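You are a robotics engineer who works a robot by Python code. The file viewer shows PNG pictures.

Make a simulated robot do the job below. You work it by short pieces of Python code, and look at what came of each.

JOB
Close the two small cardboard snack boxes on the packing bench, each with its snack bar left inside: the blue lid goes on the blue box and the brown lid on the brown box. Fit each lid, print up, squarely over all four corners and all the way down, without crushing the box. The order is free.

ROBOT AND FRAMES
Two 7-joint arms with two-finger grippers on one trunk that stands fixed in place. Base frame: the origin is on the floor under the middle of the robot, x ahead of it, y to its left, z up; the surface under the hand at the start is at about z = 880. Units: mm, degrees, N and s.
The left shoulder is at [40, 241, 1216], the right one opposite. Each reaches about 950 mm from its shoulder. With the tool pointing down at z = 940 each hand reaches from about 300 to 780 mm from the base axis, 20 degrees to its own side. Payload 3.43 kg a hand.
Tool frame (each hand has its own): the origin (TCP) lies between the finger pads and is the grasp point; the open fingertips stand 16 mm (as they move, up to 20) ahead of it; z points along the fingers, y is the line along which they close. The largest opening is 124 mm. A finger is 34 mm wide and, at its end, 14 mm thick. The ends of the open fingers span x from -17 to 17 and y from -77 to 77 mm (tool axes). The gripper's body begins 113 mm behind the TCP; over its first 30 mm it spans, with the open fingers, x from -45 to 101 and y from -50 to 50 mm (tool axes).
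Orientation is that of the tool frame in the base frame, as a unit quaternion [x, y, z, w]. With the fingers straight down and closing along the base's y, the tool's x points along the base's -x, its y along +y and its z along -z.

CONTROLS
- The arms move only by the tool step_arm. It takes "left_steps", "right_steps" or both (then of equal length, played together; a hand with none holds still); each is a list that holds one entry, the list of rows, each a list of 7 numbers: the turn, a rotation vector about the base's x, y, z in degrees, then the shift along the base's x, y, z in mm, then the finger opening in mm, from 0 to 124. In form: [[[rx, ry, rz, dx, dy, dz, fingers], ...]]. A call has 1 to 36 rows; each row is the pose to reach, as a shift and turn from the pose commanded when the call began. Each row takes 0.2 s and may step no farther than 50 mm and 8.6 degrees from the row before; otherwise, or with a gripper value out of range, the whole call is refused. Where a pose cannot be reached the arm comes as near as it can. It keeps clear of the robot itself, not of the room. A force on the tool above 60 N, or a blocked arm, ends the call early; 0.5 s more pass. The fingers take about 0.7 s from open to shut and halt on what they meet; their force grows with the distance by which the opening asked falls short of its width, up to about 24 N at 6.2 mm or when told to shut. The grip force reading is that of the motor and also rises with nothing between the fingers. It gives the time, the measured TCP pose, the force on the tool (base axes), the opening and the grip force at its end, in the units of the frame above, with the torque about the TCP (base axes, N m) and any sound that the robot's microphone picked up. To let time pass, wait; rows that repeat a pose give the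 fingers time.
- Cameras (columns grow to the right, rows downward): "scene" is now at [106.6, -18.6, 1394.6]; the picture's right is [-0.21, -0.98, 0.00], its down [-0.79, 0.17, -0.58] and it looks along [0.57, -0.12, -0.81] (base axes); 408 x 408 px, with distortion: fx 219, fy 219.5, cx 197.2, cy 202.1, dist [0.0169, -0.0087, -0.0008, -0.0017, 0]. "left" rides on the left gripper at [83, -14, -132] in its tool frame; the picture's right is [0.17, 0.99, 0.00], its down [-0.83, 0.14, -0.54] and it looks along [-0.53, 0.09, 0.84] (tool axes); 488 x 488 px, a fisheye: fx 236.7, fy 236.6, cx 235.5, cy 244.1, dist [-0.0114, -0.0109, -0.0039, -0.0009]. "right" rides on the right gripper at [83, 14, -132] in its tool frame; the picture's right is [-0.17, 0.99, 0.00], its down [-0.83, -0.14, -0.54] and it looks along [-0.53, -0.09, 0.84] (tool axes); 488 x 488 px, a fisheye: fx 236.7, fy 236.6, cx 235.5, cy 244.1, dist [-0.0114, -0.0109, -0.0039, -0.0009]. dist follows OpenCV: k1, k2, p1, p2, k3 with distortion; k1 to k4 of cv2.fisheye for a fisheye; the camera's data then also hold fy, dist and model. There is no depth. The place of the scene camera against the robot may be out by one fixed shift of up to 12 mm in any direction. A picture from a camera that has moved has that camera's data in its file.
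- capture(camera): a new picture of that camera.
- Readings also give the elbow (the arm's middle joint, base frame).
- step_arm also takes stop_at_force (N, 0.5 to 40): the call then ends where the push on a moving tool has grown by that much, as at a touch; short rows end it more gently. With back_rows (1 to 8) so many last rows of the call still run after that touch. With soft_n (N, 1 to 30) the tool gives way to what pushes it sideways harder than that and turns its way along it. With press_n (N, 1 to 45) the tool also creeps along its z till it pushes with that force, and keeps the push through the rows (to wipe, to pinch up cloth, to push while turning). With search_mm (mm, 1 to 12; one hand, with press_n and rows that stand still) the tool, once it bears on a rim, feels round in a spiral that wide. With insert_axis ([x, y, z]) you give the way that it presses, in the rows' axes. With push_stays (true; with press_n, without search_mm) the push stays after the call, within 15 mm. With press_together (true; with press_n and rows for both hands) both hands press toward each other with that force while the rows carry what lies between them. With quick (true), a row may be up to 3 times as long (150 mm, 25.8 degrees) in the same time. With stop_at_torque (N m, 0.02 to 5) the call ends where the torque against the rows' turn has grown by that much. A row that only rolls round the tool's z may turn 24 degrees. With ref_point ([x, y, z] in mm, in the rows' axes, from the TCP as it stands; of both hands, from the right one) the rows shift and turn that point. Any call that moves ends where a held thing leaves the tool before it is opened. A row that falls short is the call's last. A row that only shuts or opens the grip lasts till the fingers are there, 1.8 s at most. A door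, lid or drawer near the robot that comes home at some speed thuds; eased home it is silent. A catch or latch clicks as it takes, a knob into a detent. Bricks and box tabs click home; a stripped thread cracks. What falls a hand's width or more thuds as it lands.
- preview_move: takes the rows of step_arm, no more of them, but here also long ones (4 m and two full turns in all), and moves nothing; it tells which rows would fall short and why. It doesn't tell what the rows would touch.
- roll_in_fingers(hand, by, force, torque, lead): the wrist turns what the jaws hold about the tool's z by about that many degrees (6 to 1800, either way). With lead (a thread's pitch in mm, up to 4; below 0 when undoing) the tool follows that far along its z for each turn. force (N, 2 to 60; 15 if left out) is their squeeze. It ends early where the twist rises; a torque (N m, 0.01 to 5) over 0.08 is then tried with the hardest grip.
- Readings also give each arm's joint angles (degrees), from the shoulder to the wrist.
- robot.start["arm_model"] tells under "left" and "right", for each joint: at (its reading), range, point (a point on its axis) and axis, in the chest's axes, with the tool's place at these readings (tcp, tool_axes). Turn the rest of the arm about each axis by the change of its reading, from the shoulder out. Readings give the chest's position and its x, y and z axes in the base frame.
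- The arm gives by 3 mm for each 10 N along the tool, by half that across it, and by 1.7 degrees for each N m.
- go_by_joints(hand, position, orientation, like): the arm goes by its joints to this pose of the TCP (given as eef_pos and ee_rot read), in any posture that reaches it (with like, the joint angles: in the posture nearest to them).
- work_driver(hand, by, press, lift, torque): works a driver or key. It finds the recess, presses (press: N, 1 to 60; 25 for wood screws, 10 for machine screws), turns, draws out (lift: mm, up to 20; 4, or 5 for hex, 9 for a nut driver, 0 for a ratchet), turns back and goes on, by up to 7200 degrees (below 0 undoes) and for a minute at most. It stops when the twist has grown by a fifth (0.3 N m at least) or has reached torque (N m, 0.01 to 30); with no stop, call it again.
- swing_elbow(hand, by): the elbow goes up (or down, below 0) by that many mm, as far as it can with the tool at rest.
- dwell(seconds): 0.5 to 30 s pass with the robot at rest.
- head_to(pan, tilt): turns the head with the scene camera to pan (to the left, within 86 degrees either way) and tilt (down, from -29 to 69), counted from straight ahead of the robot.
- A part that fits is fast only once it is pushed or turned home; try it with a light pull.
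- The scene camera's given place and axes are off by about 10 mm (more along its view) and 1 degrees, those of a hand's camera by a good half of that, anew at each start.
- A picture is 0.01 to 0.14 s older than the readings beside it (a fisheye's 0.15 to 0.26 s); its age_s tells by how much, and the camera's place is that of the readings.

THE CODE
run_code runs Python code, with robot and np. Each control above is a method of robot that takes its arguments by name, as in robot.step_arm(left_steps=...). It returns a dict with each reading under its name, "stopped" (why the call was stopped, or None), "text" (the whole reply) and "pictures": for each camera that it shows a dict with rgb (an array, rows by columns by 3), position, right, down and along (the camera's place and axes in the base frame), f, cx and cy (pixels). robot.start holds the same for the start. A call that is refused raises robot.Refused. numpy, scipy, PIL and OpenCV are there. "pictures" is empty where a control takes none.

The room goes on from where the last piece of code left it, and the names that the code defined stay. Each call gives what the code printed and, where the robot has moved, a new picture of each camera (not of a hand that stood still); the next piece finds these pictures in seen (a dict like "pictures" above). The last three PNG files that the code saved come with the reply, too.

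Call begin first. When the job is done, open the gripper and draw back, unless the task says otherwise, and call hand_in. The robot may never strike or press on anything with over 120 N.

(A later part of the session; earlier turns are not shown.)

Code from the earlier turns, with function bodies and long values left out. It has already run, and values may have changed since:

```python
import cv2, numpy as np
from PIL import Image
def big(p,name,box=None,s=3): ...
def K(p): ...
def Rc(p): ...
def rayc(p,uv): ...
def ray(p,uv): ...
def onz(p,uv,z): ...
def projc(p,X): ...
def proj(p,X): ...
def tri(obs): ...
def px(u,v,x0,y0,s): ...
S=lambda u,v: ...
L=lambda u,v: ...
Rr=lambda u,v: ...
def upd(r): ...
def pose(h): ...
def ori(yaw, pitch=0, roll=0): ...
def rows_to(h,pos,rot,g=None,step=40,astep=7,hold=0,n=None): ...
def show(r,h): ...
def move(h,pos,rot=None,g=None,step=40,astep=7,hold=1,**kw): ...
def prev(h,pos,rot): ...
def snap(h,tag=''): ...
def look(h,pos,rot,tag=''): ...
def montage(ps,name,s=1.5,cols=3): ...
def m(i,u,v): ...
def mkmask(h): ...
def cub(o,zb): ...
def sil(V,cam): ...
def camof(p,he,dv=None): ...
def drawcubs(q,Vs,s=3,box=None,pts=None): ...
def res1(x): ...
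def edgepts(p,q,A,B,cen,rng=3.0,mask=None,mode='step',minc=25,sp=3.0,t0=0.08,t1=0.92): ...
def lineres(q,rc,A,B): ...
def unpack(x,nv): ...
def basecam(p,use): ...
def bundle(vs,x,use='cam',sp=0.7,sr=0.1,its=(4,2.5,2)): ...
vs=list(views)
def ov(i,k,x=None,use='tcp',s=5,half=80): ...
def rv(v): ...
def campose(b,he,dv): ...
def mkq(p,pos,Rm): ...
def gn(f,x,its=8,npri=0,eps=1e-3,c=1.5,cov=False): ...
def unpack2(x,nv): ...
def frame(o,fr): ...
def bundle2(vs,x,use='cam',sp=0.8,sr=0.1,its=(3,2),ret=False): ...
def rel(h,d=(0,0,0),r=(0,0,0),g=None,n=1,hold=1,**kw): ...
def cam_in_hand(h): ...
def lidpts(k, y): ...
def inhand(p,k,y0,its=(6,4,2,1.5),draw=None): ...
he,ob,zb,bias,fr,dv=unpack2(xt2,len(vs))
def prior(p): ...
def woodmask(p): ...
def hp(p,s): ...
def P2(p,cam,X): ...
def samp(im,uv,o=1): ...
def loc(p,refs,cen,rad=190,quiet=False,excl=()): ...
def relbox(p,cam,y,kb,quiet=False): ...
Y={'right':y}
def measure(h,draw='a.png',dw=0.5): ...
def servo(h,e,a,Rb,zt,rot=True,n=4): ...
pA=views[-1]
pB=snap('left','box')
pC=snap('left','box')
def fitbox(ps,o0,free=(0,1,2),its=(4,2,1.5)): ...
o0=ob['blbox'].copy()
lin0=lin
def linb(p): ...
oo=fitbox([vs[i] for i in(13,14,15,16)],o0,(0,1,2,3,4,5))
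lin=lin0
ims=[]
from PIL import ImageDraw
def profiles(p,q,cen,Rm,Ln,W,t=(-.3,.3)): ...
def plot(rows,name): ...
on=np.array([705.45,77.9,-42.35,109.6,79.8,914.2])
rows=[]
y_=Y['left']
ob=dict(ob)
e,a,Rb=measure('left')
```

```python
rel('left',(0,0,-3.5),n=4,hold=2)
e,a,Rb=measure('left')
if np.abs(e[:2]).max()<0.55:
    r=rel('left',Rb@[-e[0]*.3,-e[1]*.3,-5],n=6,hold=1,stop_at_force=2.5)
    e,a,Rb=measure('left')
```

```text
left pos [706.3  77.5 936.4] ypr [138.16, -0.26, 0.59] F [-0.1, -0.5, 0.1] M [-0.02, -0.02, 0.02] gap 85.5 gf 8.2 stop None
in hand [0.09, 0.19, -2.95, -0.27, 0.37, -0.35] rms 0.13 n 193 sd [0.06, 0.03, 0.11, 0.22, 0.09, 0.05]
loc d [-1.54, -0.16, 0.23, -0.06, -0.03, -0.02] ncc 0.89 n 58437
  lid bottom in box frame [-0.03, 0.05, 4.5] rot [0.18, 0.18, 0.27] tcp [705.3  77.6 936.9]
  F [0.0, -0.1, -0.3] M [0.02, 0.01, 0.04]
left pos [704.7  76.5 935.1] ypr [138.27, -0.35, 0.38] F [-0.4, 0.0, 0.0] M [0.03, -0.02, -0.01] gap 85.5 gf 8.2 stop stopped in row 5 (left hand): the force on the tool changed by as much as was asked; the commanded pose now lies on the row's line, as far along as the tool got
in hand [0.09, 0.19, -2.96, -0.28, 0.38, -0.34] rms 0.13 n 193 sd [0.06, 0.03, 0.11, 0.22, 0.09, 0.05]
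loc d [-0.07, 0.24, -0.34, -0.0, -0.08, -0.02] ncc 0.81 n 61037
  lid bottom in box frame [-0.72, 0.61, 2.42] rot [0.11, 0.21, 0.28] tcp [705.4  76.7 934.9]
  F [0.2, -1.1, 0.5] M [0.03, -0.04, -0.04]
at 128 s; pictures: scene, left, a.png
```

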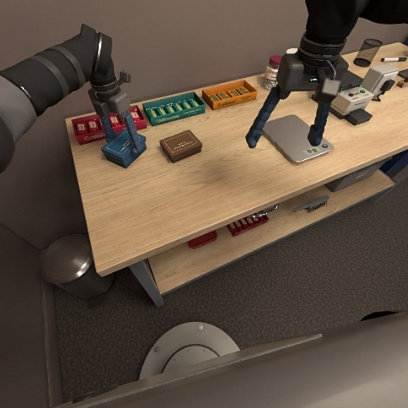

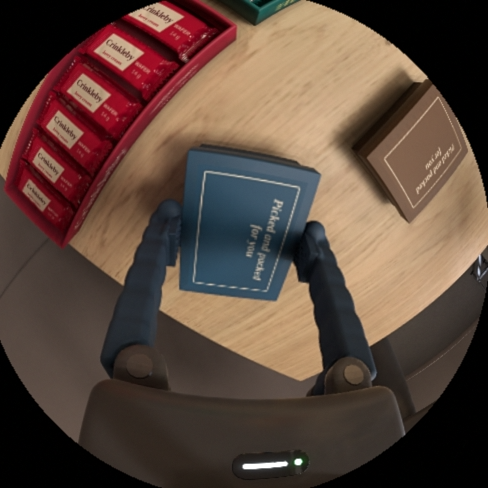

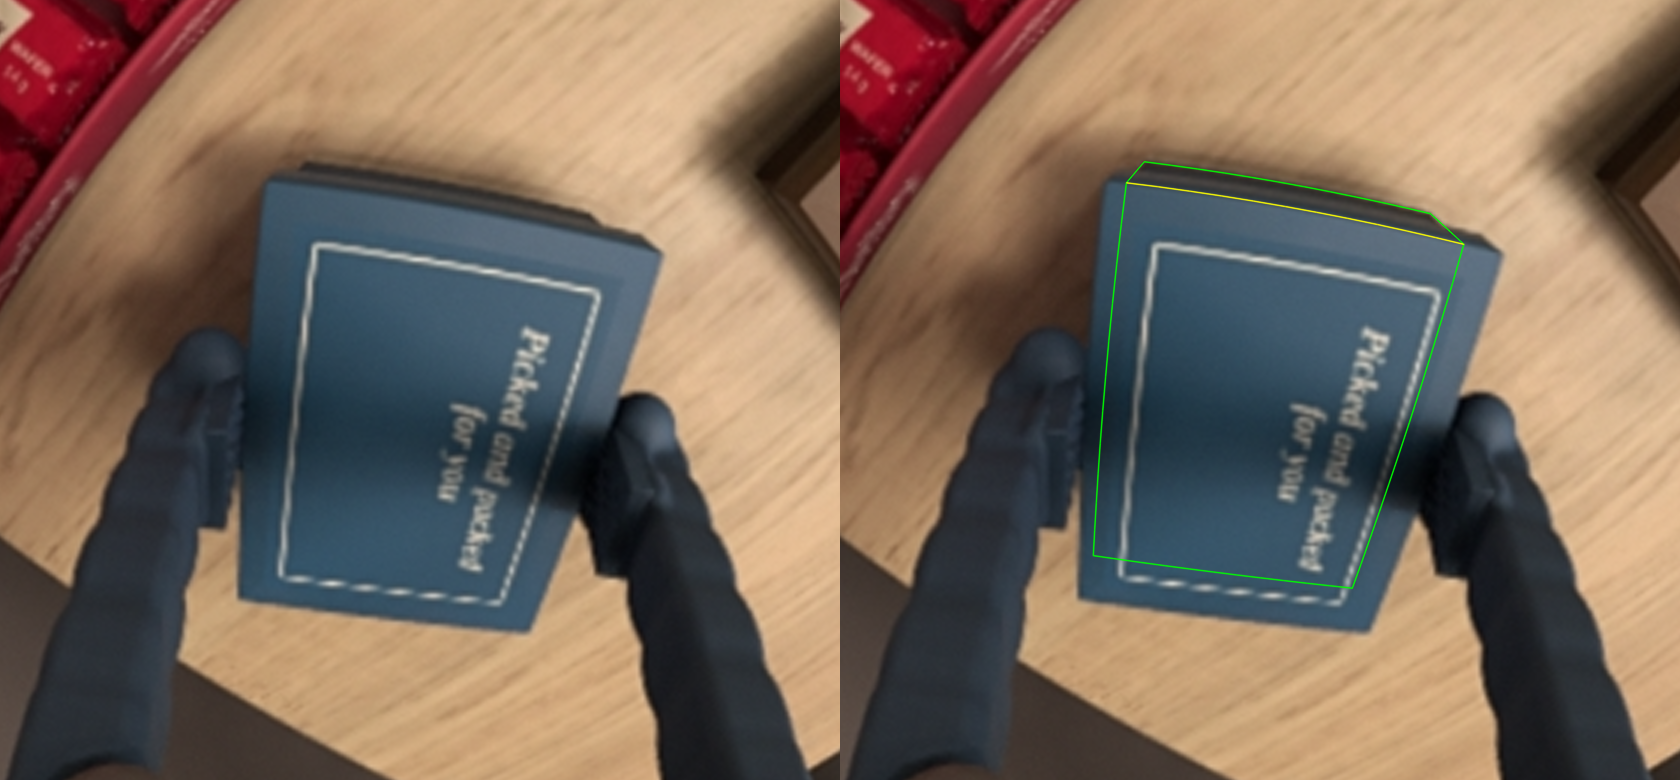

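```python
tg=np.array([0,-0.2])
rel('left',(0,0,3),n=2,hold=2)
e,a,Rb=measure('left',draw=None)
for k in range(5):
    if np.abs(e[:2]-tg).max()<0.3 and e[2]<3.8: break
    rel('left',Rb@[*((tg-e[:2])*0.6),(3.3-e[2])*0.7],n=2,hold=2)
    e,a,Rb=measure('left')
    if e[2]<2.6: break
```

```text
left pos [706.   76.8 937.4] ypr [138.16, -0.35, 0.38] F [-0.2, 0.2, -0.6] M [-0.01, 0.01, -0.02] gap 85.5 gf 8.7 stop None
in hand [0.09, 0.19, -2.95, -0.29, 0.38, -0.34] rms 0.13 n 193 sd [0.06, 0.03, 0.11, 0.22, 0.09, 0.05]
loc d [-1.12, 0.12, 0.01, -0.03, -0.07, 0.03] ncc 0.9 n 56804
  lid bottom in box frame [-0.08, -0.31, 5.34] rot [0.17, 0.22, 0.3] tcp [705.6  77.9 937.8]
  F [-0.5, -0.6, 0.0] M [0.01, 0.01, -0.03]
left pos [705.3  77.3 936.4] ypr [138.27, -0.31, 0.48] F [-0.2, -0.1, -0.5] M [0.02, 0.02, -0.01] gap 85.5 gf 8.7 stop None
in hand [0.09, 0.19, -2.95, -0.28, 0.39, -0.34] rms 0.13 n 193 sd [0.06, 0.03, 0.11, 0.22, 0.09, 0.05]
loc d [-0.65, -0.33, 0.3, -0.09, -0.04, 0.04] ncc 0.83 n 59719
  lid bottom in box frame [-0.16, -0.3, 4.3] rot [0.16, 0.19, 0.27] tcp [705.6  77.8 936.7]
  F [-0.3, 0.4, -0.6] M [-0.02, 0.0, 0.02]
left pos [705.3  77.3 936.4] ypr [138.27, -0.31, 0.48] F [-0.3, 0.2, 0.2] M [0.0, -0.02, 0.0] gap 85.5 gf 8.8 stop None
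in hand [0.08, 0.19, -2.95, -0.3, 0.38, -0.34] rms 0.13 n 193 sd [0.06, 0.03, 0.11, 0.22, 0.09, 0.05]
loc d [-0.65, -0.24, 0.24, -0.09, -0.04, 0.05] ncc 0.83 n 60587
  lid bottom in box frame [-0.14, -0.35, 4.34] rot [0.15, 0.2, 0.28] tcp [705.6  77.9 936.8]
  F [-0.3, 0.7, 0.3] M [-0.02, -0.03, -0.01]
left pos [704.6  76.2 935.6] ypr [138.27, -0.31, 0.48] F [-0.2, -0.6, -0.7] M [0.04, -0.03, 0.02] gap 85.5 gf 8.8 stop None
in hand [0.08, 0.19, -2.94, -0.29, 0.39, -0.34] rms 0.13 n 193 sd [0.06, 0.03, 0.11, 0.22, 0.09, 0.05]
loc d [-0.7, 0.18, 0.04, 0.04, -0.13, -0.11] ncc 0.88 n 58600
  lid bottom in box frame [-0.68, 0.61, 3.22] rot [0.17, 0.21, 0.3] tcp [705.4  76.8 935.6]
  F [0.3, 0.6, 0.2] M [0.0, 0.0, 0.02]
left pos [704.6  76.3 935.6] ypr [138.27, -0.31, 0.48] F [0.0, 0.0, -0.3] M [0.0, -0.05, 0.02] gap 85.5 gf 9.2 stop None
in hand [0.09, 0.19, -2.95, -0.3, 0.38, -0.34] rms 0.13 n 193 sd [0.06, 0.03, 0.11, 0.22, 0.09, 0.05]
loc d [-0.67, 0.09, 0.05, 0.05, -0.13, -0.12] ncc 0.88 n 59000
  lid bottom in box frame [-0.68, 0.55, 3.28] rot [0.16, 0.2, 0.29] tcp [705.4  76.8 935.7]
  F [0.0, 0.1, -0.3] M [0.01, 0.0, 0.0]
left pos [705.2  78.6 933.8] ypr [138.27, -0.31, 0.48] F [0.4, 0.0, 0.2] M [0.01, -0.04, 0.04] gap 85.5 gf 8.8 stop None
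in hand [0.09, 0.19, -2.95, -0.29, 0.39, -0.34] rms 0.13 n 193 sd [0.06, 0.03, 0.11, 0.22, 0.09, 0.05]
loc d [-0.65, -0.04, 0.87, -0.12, -0.04, -0.04] ncc 0.87 n 59612
  lid bottom in box frame [0.34, -1.16, 3.24] rot [0.16, 0.21, 0.29] tcp [705.8  78.8 935.7]
  F [-0.2, 0.2, -0.2] M [-0.01, 0.02, 0.04]
at 137 s; pictures: scene, a.png
```

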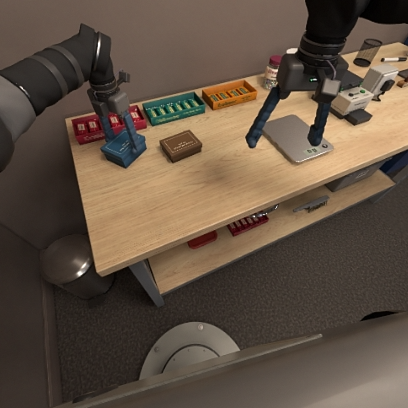

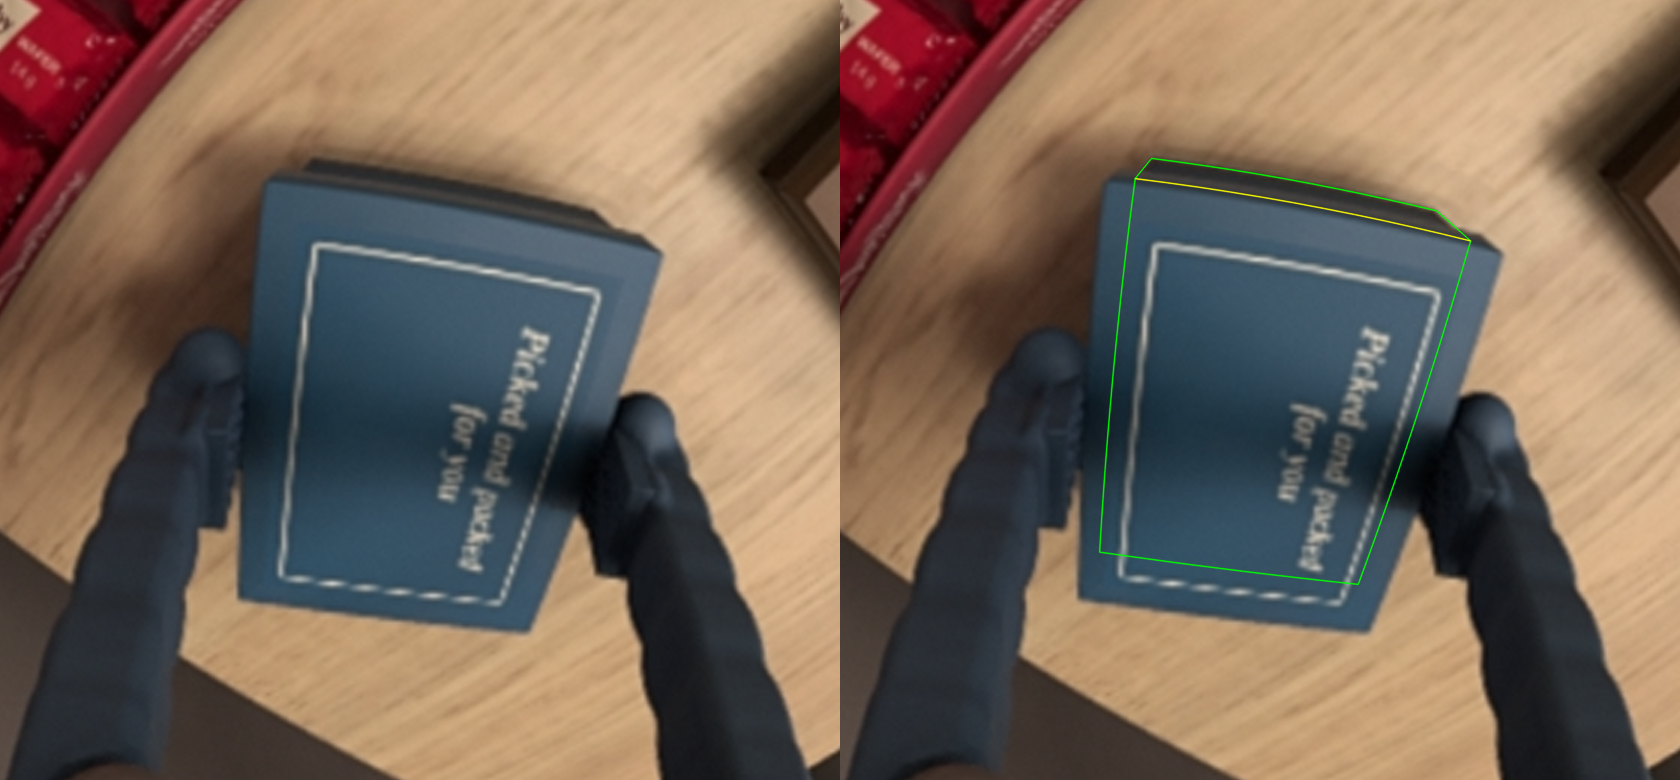

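```python
r=rel('left',Rb@[-0.1,0.3,-3.5],n=5,hold=1,stop_at_force=2.5)
e,a,Rb=measure('left')
```

```text
left pos [705.2  77.6 933.3] ypr [138.16, -0.26, 0.59] F [-0.6, 0.5, 0.5] M [0.0, 0.0, 0.01] gap 85.5 gf 8.4 stop None
in hand [0.09, 0.19, -2.96, -0.29, 0.38, -0.34] rms 0.13 n 193 sd [0.06, 0.03, 0.11, 0.22, 0.09, 0.05]
loc d [-0.72, 0.53, -0.38, -0.0, -0.02, 0.02] ncc 0.87 n 60946
  lid bottom in box frame [0.81, -0.53, -0.14] rot [0.16, 0.19, 0.27] tcp [705.1  78.6 932.3]
  F [-0.1, -0.3, -1.3] M [-0.01, 0.01, 0.02]
at 139 s; pictures: scene, left, a.png
```

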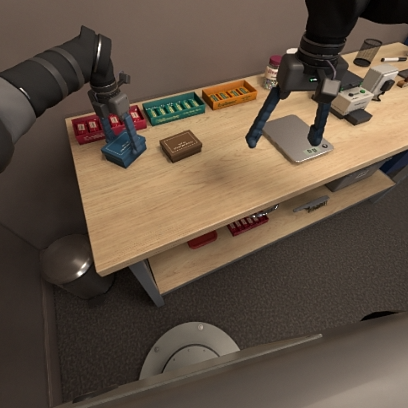

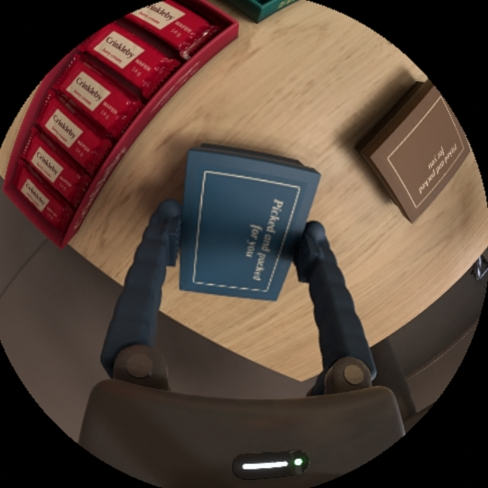

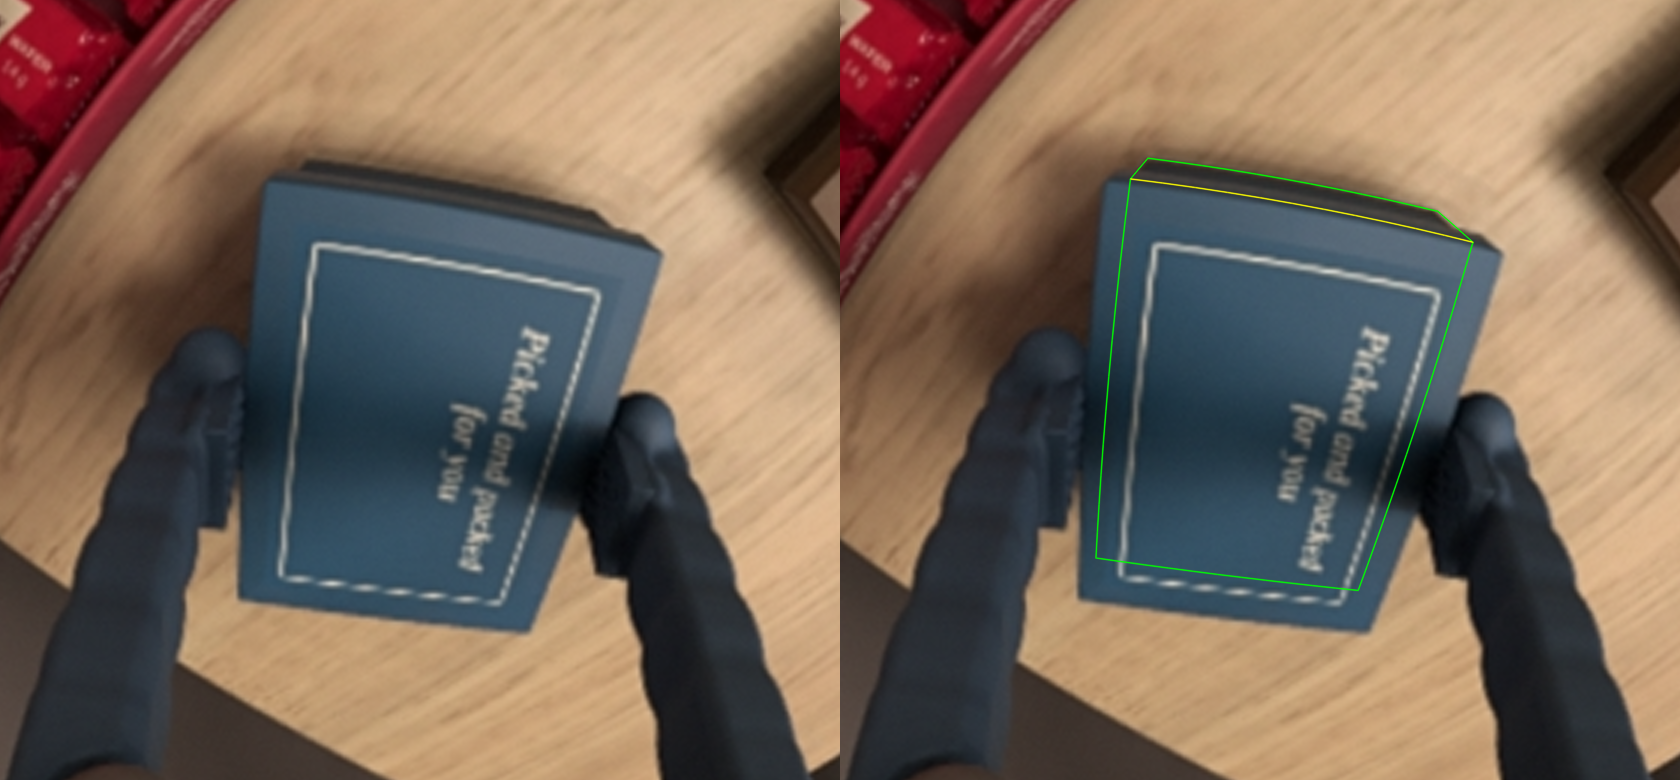

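```python
r=rel('left',Rb@[-0.2,0.1,-5],n=6,hold=1,stop_at_force=3)
e,a,Rb=measure('left')
if not r['stopped']:
    r=rel('left',Rb@[-e[0]*.3,-e[1]*.3,-5],n=6,hold=1,stop_at_force=3)
    e,a,Rb=measure('left')
if not r['stopped']:
    r=rel('left',(0,0,-6),n=10,hold=1,stop_at_force=4)
    e,a,Rb=measure('left')
```

```text
left pos [704.9  78.5 926.7] ypr [138.16, -0.26, 0.59] F [-0.7, -0.1, -0.4] M [0.0, -0.01, -0.04] gap 85.5 gf 8.9 stop None
in hand [0.09, 0.19, -2.95, -0.28, 0.38, -0.34] rms 0.13 n 193 sd [0.06, 0.03, 0.11, 0.22, 0.09, 0.05]
loc d [-0.54, 0.0, 0.18, 0.01, -0.11, -0.03] ncc 0.85 n 63090
  lid bottom in box frame [0.9, -0.72, -5.43] rot [0.15, 0.18, 0.27] tcp [705.1  78.8 927. ]
  F [0.2, 0.1, 0.7] M [0.01, 0.01, 0.01]
left pos [704.1  77.4 921.5] ypr [138.16, -0.26, 0.59] F [0.5, -0.1, 0.0] M [0.0, -0.01, 0.01] gap 85.5 gf 8.6 stop None
in hand [0.09, 0.19, -2.95, -0.29, 0.38, -0.34] rms 0.13 n 193 sd [0.06, 0.03, 0.11, 0.22, 0.09, 0.05]
loc d [0.06, 0.27, 0.99, -0.02, -0.09, -0.01] ncc 0.88 n 63038
  lid bottom in box frame [-0.32, -0.12, -9.82] rot [0.16, 0.19, 0.28] tcp [705.6  77.6 922.6]
  F [-0.1, -0.7, 0.3] M [-0.01, 0.02, -0.02]
left pos [706.1  77.9 920. ] ypr [138.27, -0.09, 0.4] F [-0.1, -0.7, 1.8] M [0.01, -0.1, -0.01] gap 85.5 gf 9.0 stop stopped in row 7 (left hand): the force on the tool changed by as much as was asked; the commanded pose now lies on the row's line, as far along as the tool got
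in hand [0.09, 0.19, -2.96, -0.3, 0.4, -0.34] rms 0.13 n 193 sd [0.06, 0.03, 0.11, 0.22, 0.09, 0.05]
loc d [-0.72, -1.27, 0.22, 0.08, -0.04, -0.04] ncc 0.88 n 63781
  lid bottom in box frame [-0.67, -0.48, -11.58] rot [0.04, 0.26, 0.27] tcp [706.1  77.6 920.9]
  F [0.5, 0.3, 0.6] M [0.03, -0.05, 0.03]
at 145 s; pictures: scene, left, a.png
```

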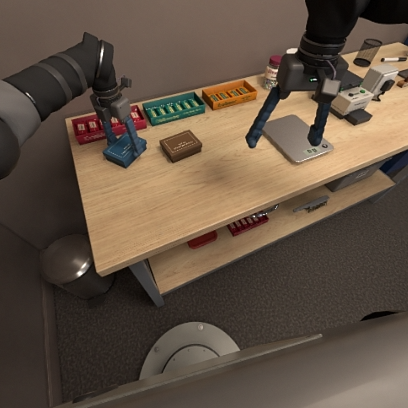

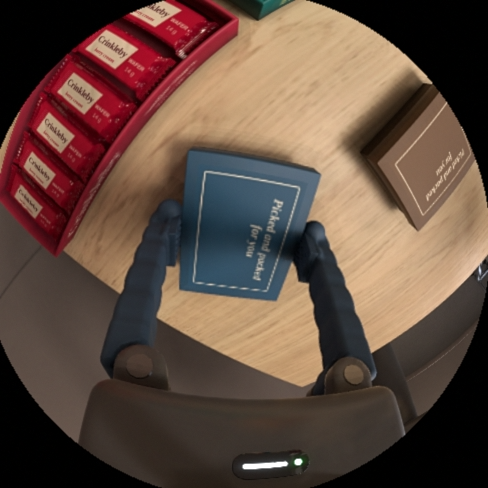

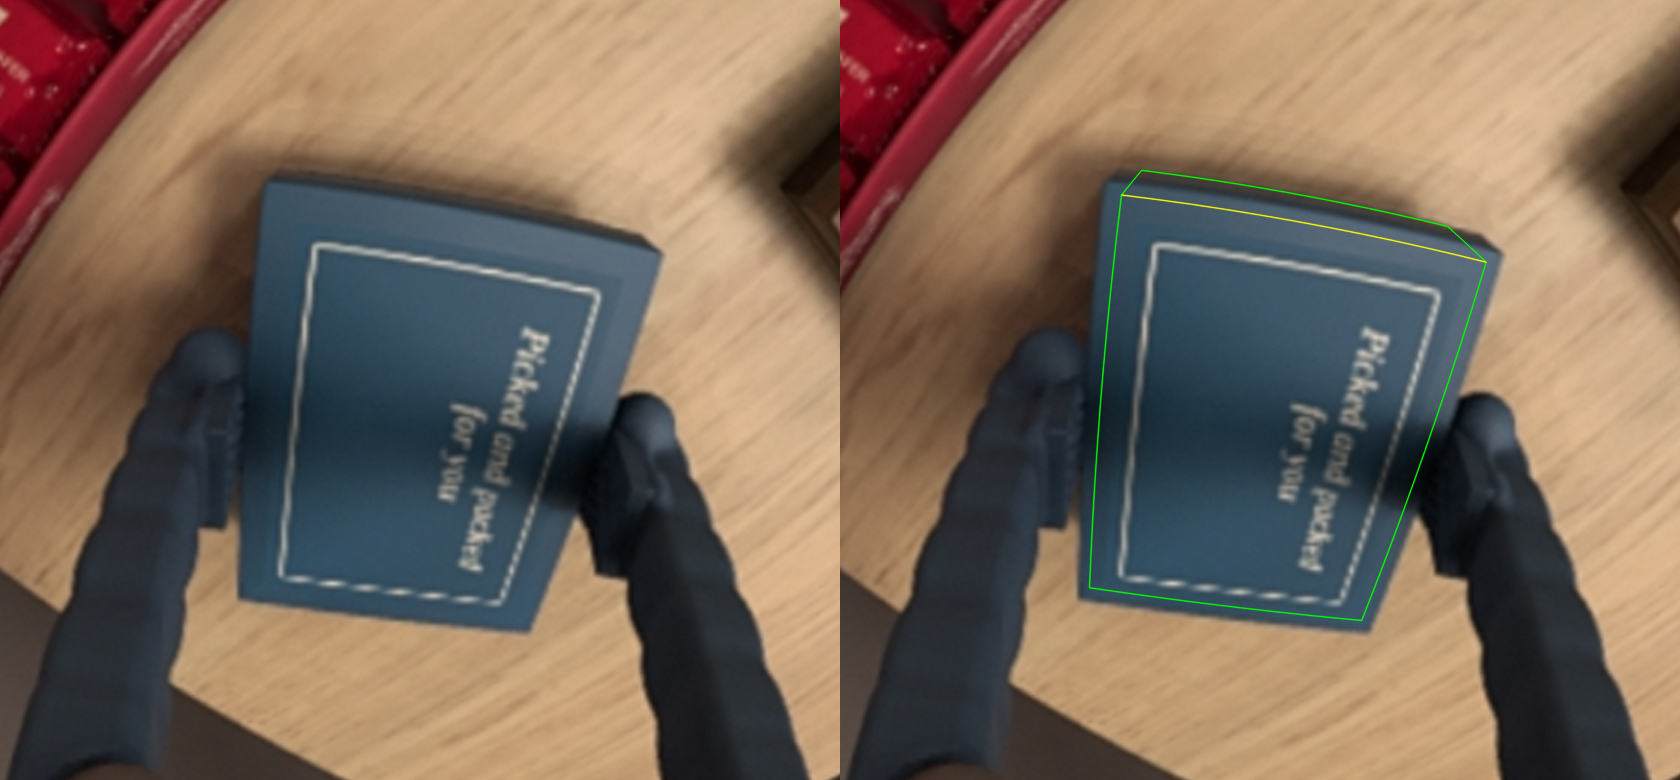

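```python
r=rel('left',n=5,hold=3,press_n=6)
e,a,Rb=measure('left',dw=0)
```

```text
left pos [706.   78.  919.5] ypr [138.31, -0.24, 0.34] F [-0.9, 0.7, 6.4] M [0.07, -0.07, 0.01] gap 85.5 gf 8.5 stop None
in hand [0.09, 0.2, -2.95, -0.29, 0.41, -0.33] rms 0.13 n 193 sd [0.06, 0.03, 0.11, 0.22, 0.09, 0.05]
loc d [-0.66, -1.25, 0.2, 0.07, -0.03, -0.04] ncc 0.87 n 64941
  lid bottom in box frame [-0.48, -0.44, -12.11] rot [-0.05, 0.28, 0.28] tcp [705.9  77.7 920.3]
  F [-0.9, 0.7, 6.4] M [0.07, -0.07, 0.01]
at 147 s; pictures: scene, a.png
```

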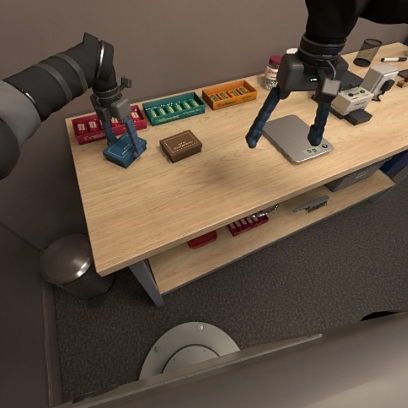

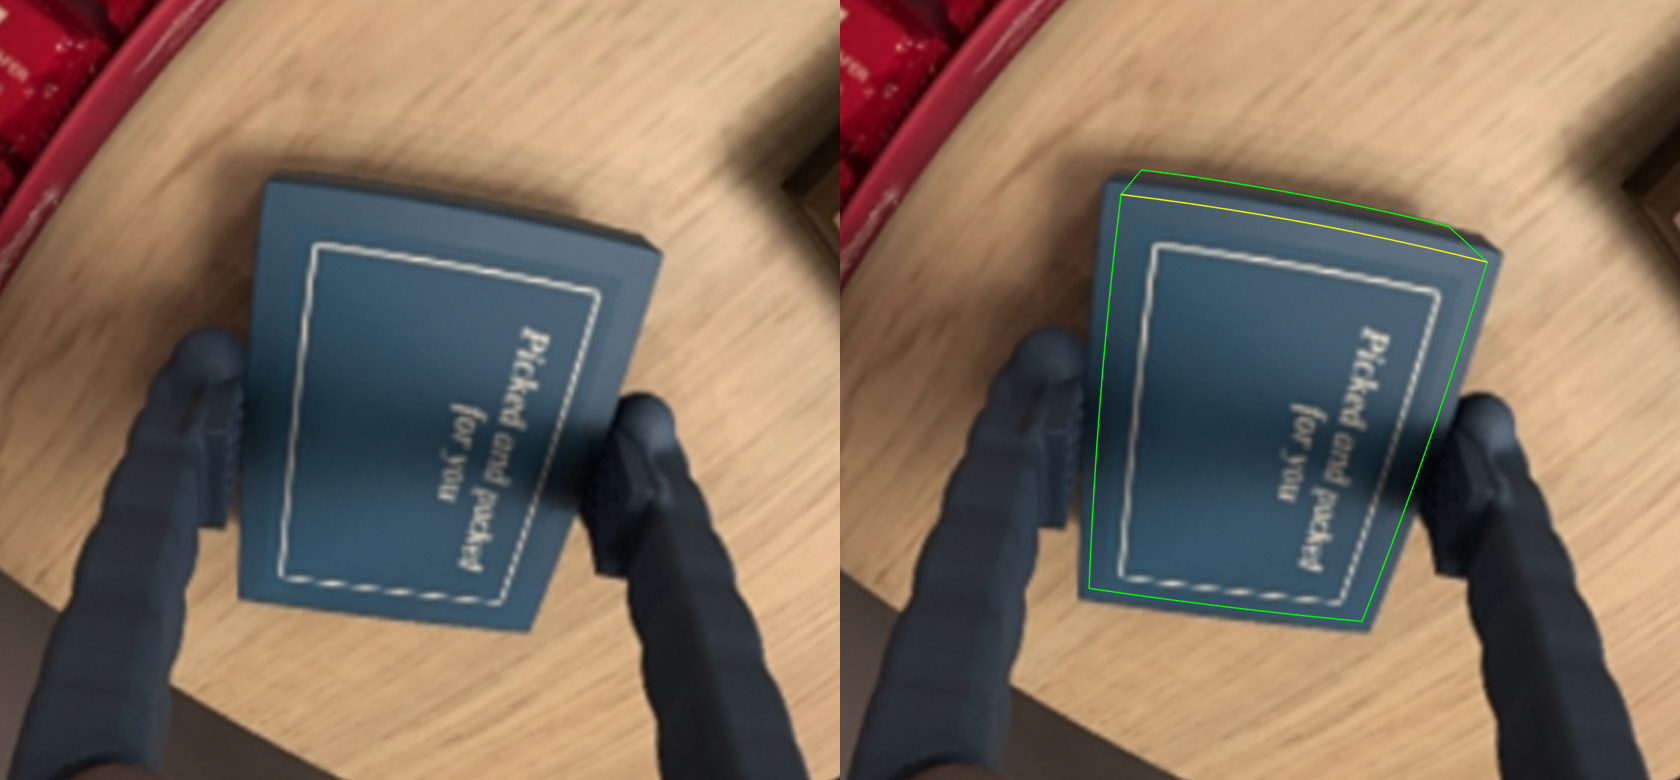

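```python
rel('left',(0,0,1.0),hold=1)
rel('left',g=102,hold=2)
rel('left',(0,0,45),n=4,hold=2)
upd(robot.dwell(seconds=0.5))
p=snap('left','done');yy=inhand(p,'bllid',[0,0,-48,0,0,0],its=(7,5,3,2));cam=loc(p,[vs[i] for i in(14,15,16)],ob['blbox']);relbox(p,cam,yy,'blbox')
rel('left',(0,0,35),n=2,hold=1)
move('left',[600,50,1000],ori(80),g=124)
move('left',[540,0,1000],ori(0))
p=look('left',[520,-10,930],ori(0))
big(p,'a.png',(100,240,380,400),6)
```

```text
left pos [706.1  78.  919.6] ypr [138.31, -0.24, 0.34] F [-0.9, 0.3, 4.7] M [0.05, -0.05, 0.01] gap 85.5 gf 8.5 stop None
left pos [705.2  77.  920.3] ypr [138.16, -0.09, 0.4] F [-0.1, 0.3, 0.2] M [0.01, 0.03, 0.04] gap 101.7 gf 0.1 stop None
left pos [705.4  78.5 963.6] ypr [138.27, -0.17, 0.19] F [-0.3, 0.3, -0.5] M [0.03, 0.0, 0.0] gap 101.7 gf 0.1 stop None
in hand [-0.95, 0.56, -45.38, -0.26, 0.44, -0.31] rms 0.15 n 163 sd [0.07, 0.04, 0.19, 0.33, 0.16, 0.07]
loc d [-0.15, 0.29, 0.02, 0.03, -0.11, 0.04] ncc 0.84 n 71729
  lid bottom in box frame [-0.71, -0.38, -11.57] rot [0.05, 0.35, 0.33] tcp [705.7  78.6 963.3]
left pos [705.7  78.5 999.7] ypr [138.27, -0.09, 0.4] F [1.0, 0.2, 0.2] M [0.01, -0.02, -0.02] gap 101.7 gf 0.0 stop None
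left pos [599.2  49.1 998.4] ypr [80.35, -0.1, -0.24] F [-0.6, -0.2, -0.4] M [-0.03, 0.0, 0.0] gap 123.6 gf 0.1 stop None
left pos [ 539.9   -0.3 1001.6] ypr [-0.34, -0.34, 0.34] F [-0.3, -0.1, 0.1] M [-0.02, 0.02, -0.01] gap 123.6 gf 0.0 stop None
left pos [521.2  -8.3 928.5] ypr [0.12, 0.34, 0.23] F [0.0, -0.2, -0.5] M [-0.01, 0.01, 0.05] gap 123.6 gf 0.1 stop None
at 158 s; pictures: scene, left, a.png
```

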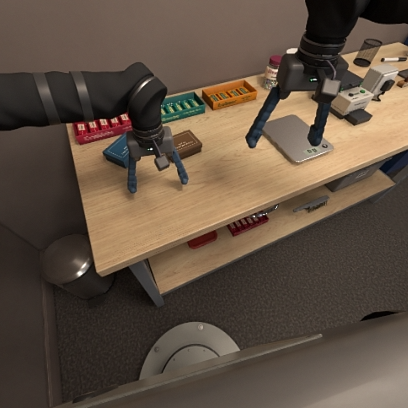

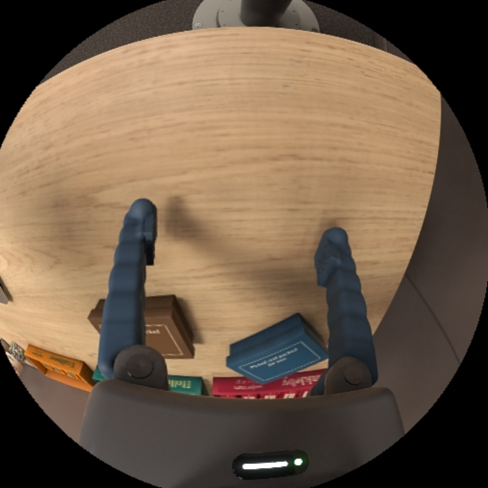

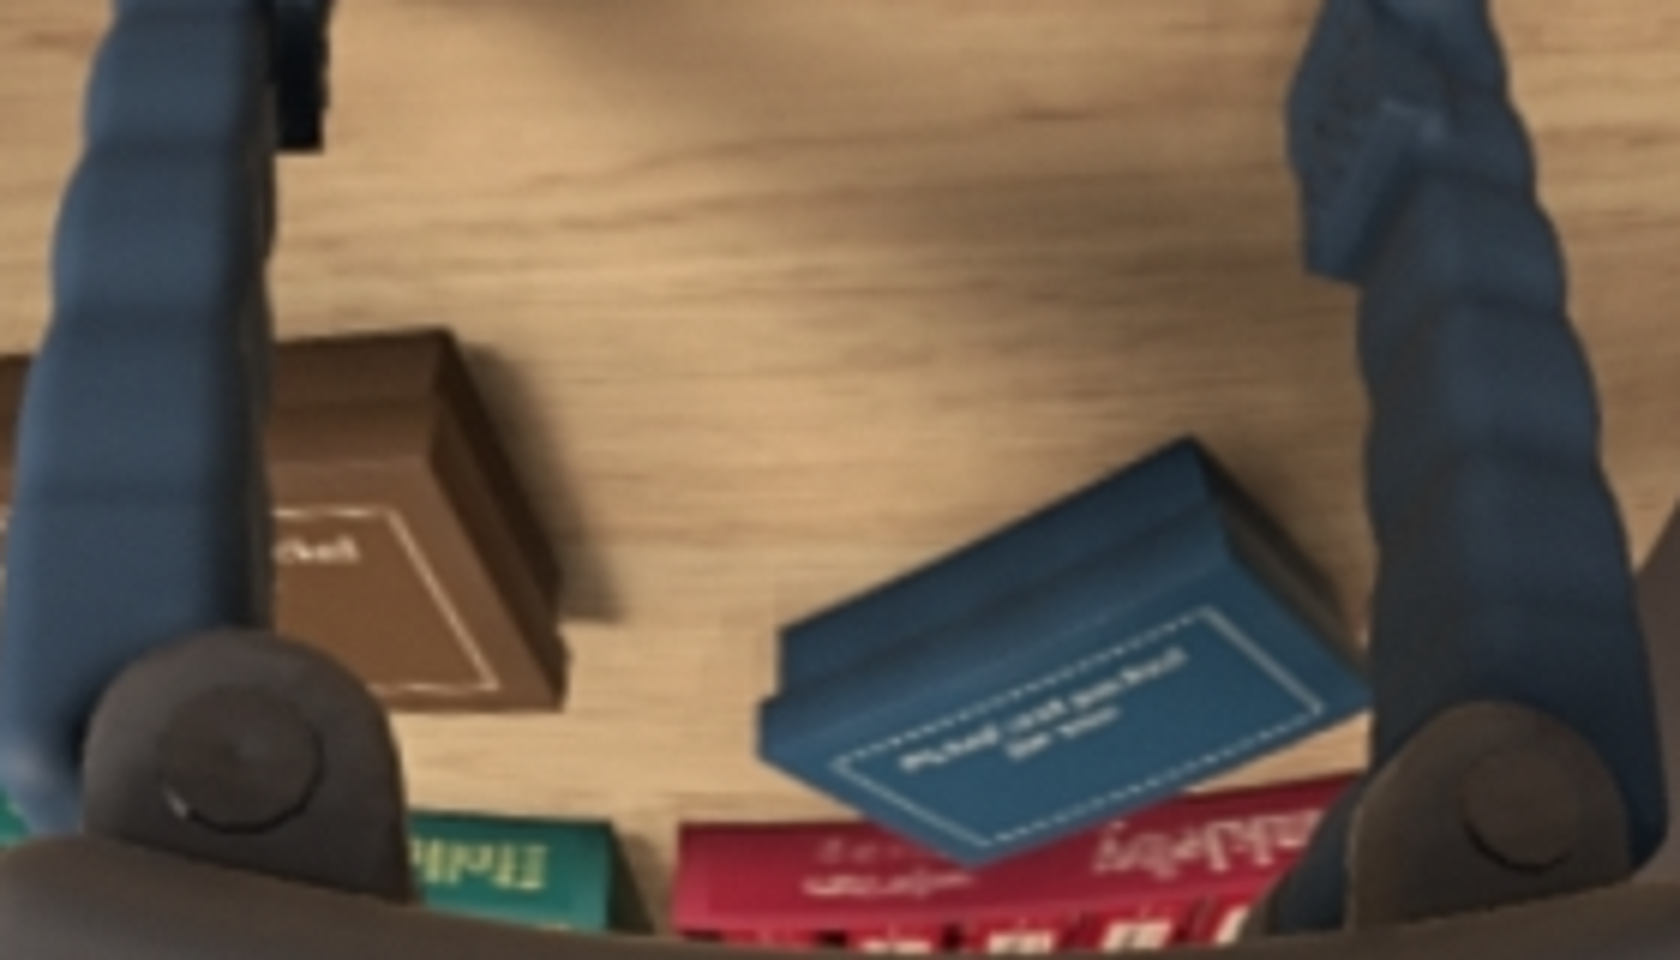

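```python
move('left',[500,20,1020],ori(0))
move('left',[400,200,1130],ori(0))
upd(robot.dwell(seconds=1))
p=snap('scene');big(p,'a.png',(60,70,300,250),5)
```

```text
left pos [ 496.8   16.8 1019.6] ypr [-0.23, -0.0, -0.23] F [0.6, -0.5, 0.2] M [-0.01, -0.01, 0.01] gap 123.6 gf 0.1 stop None
left pos [ 400.9  202.5 1129.4] ypr [-0.23, 0.11, -0.23] F [0.0, -0.2, -0.8] M [0.02, -0.03, 0.0] gap 123.6 gf 0.0 stop None
at 162 s; pictures: scene, left, a.png
```

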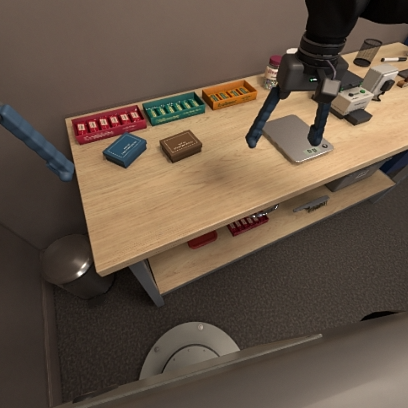

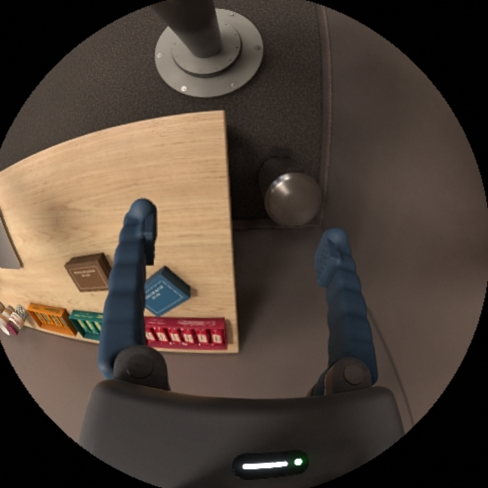

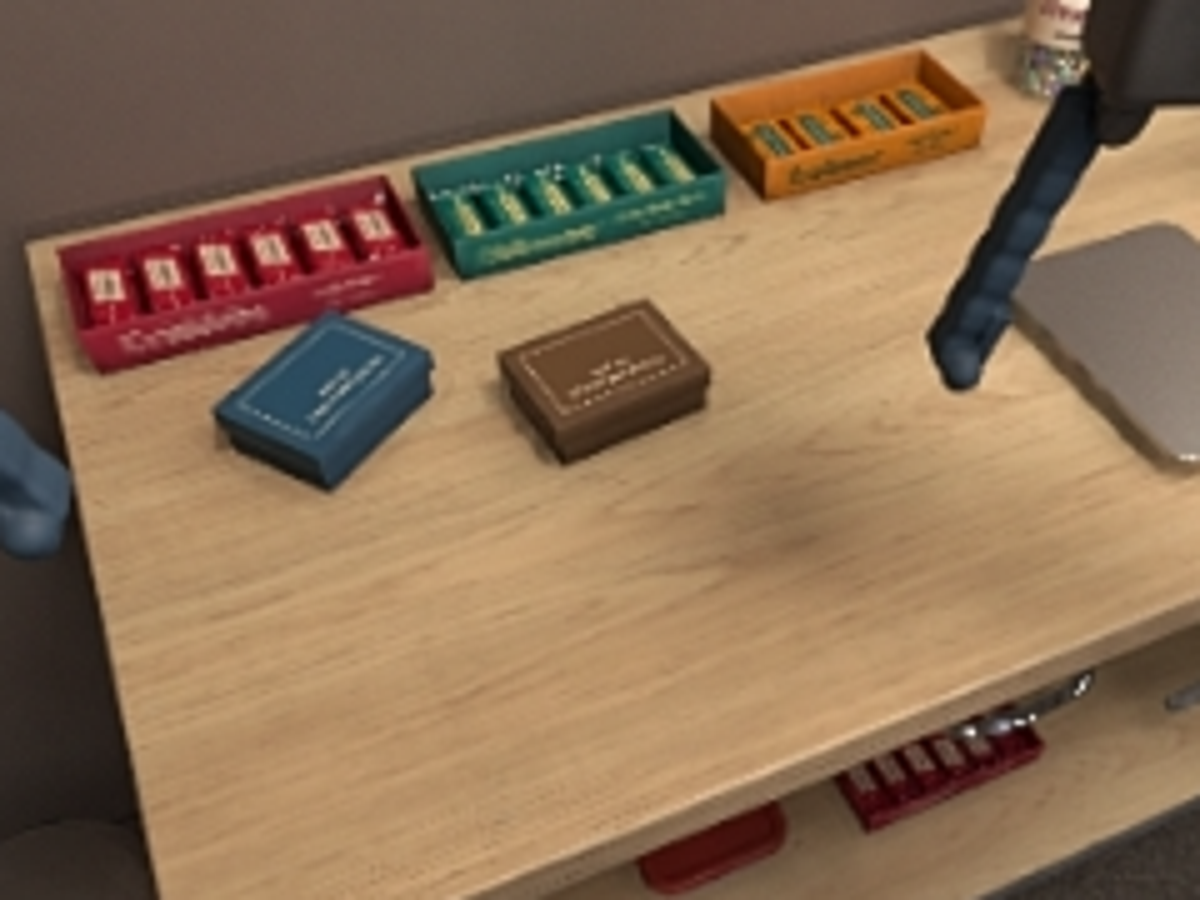

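Request:
hand_in()

```text
Handed in.
```

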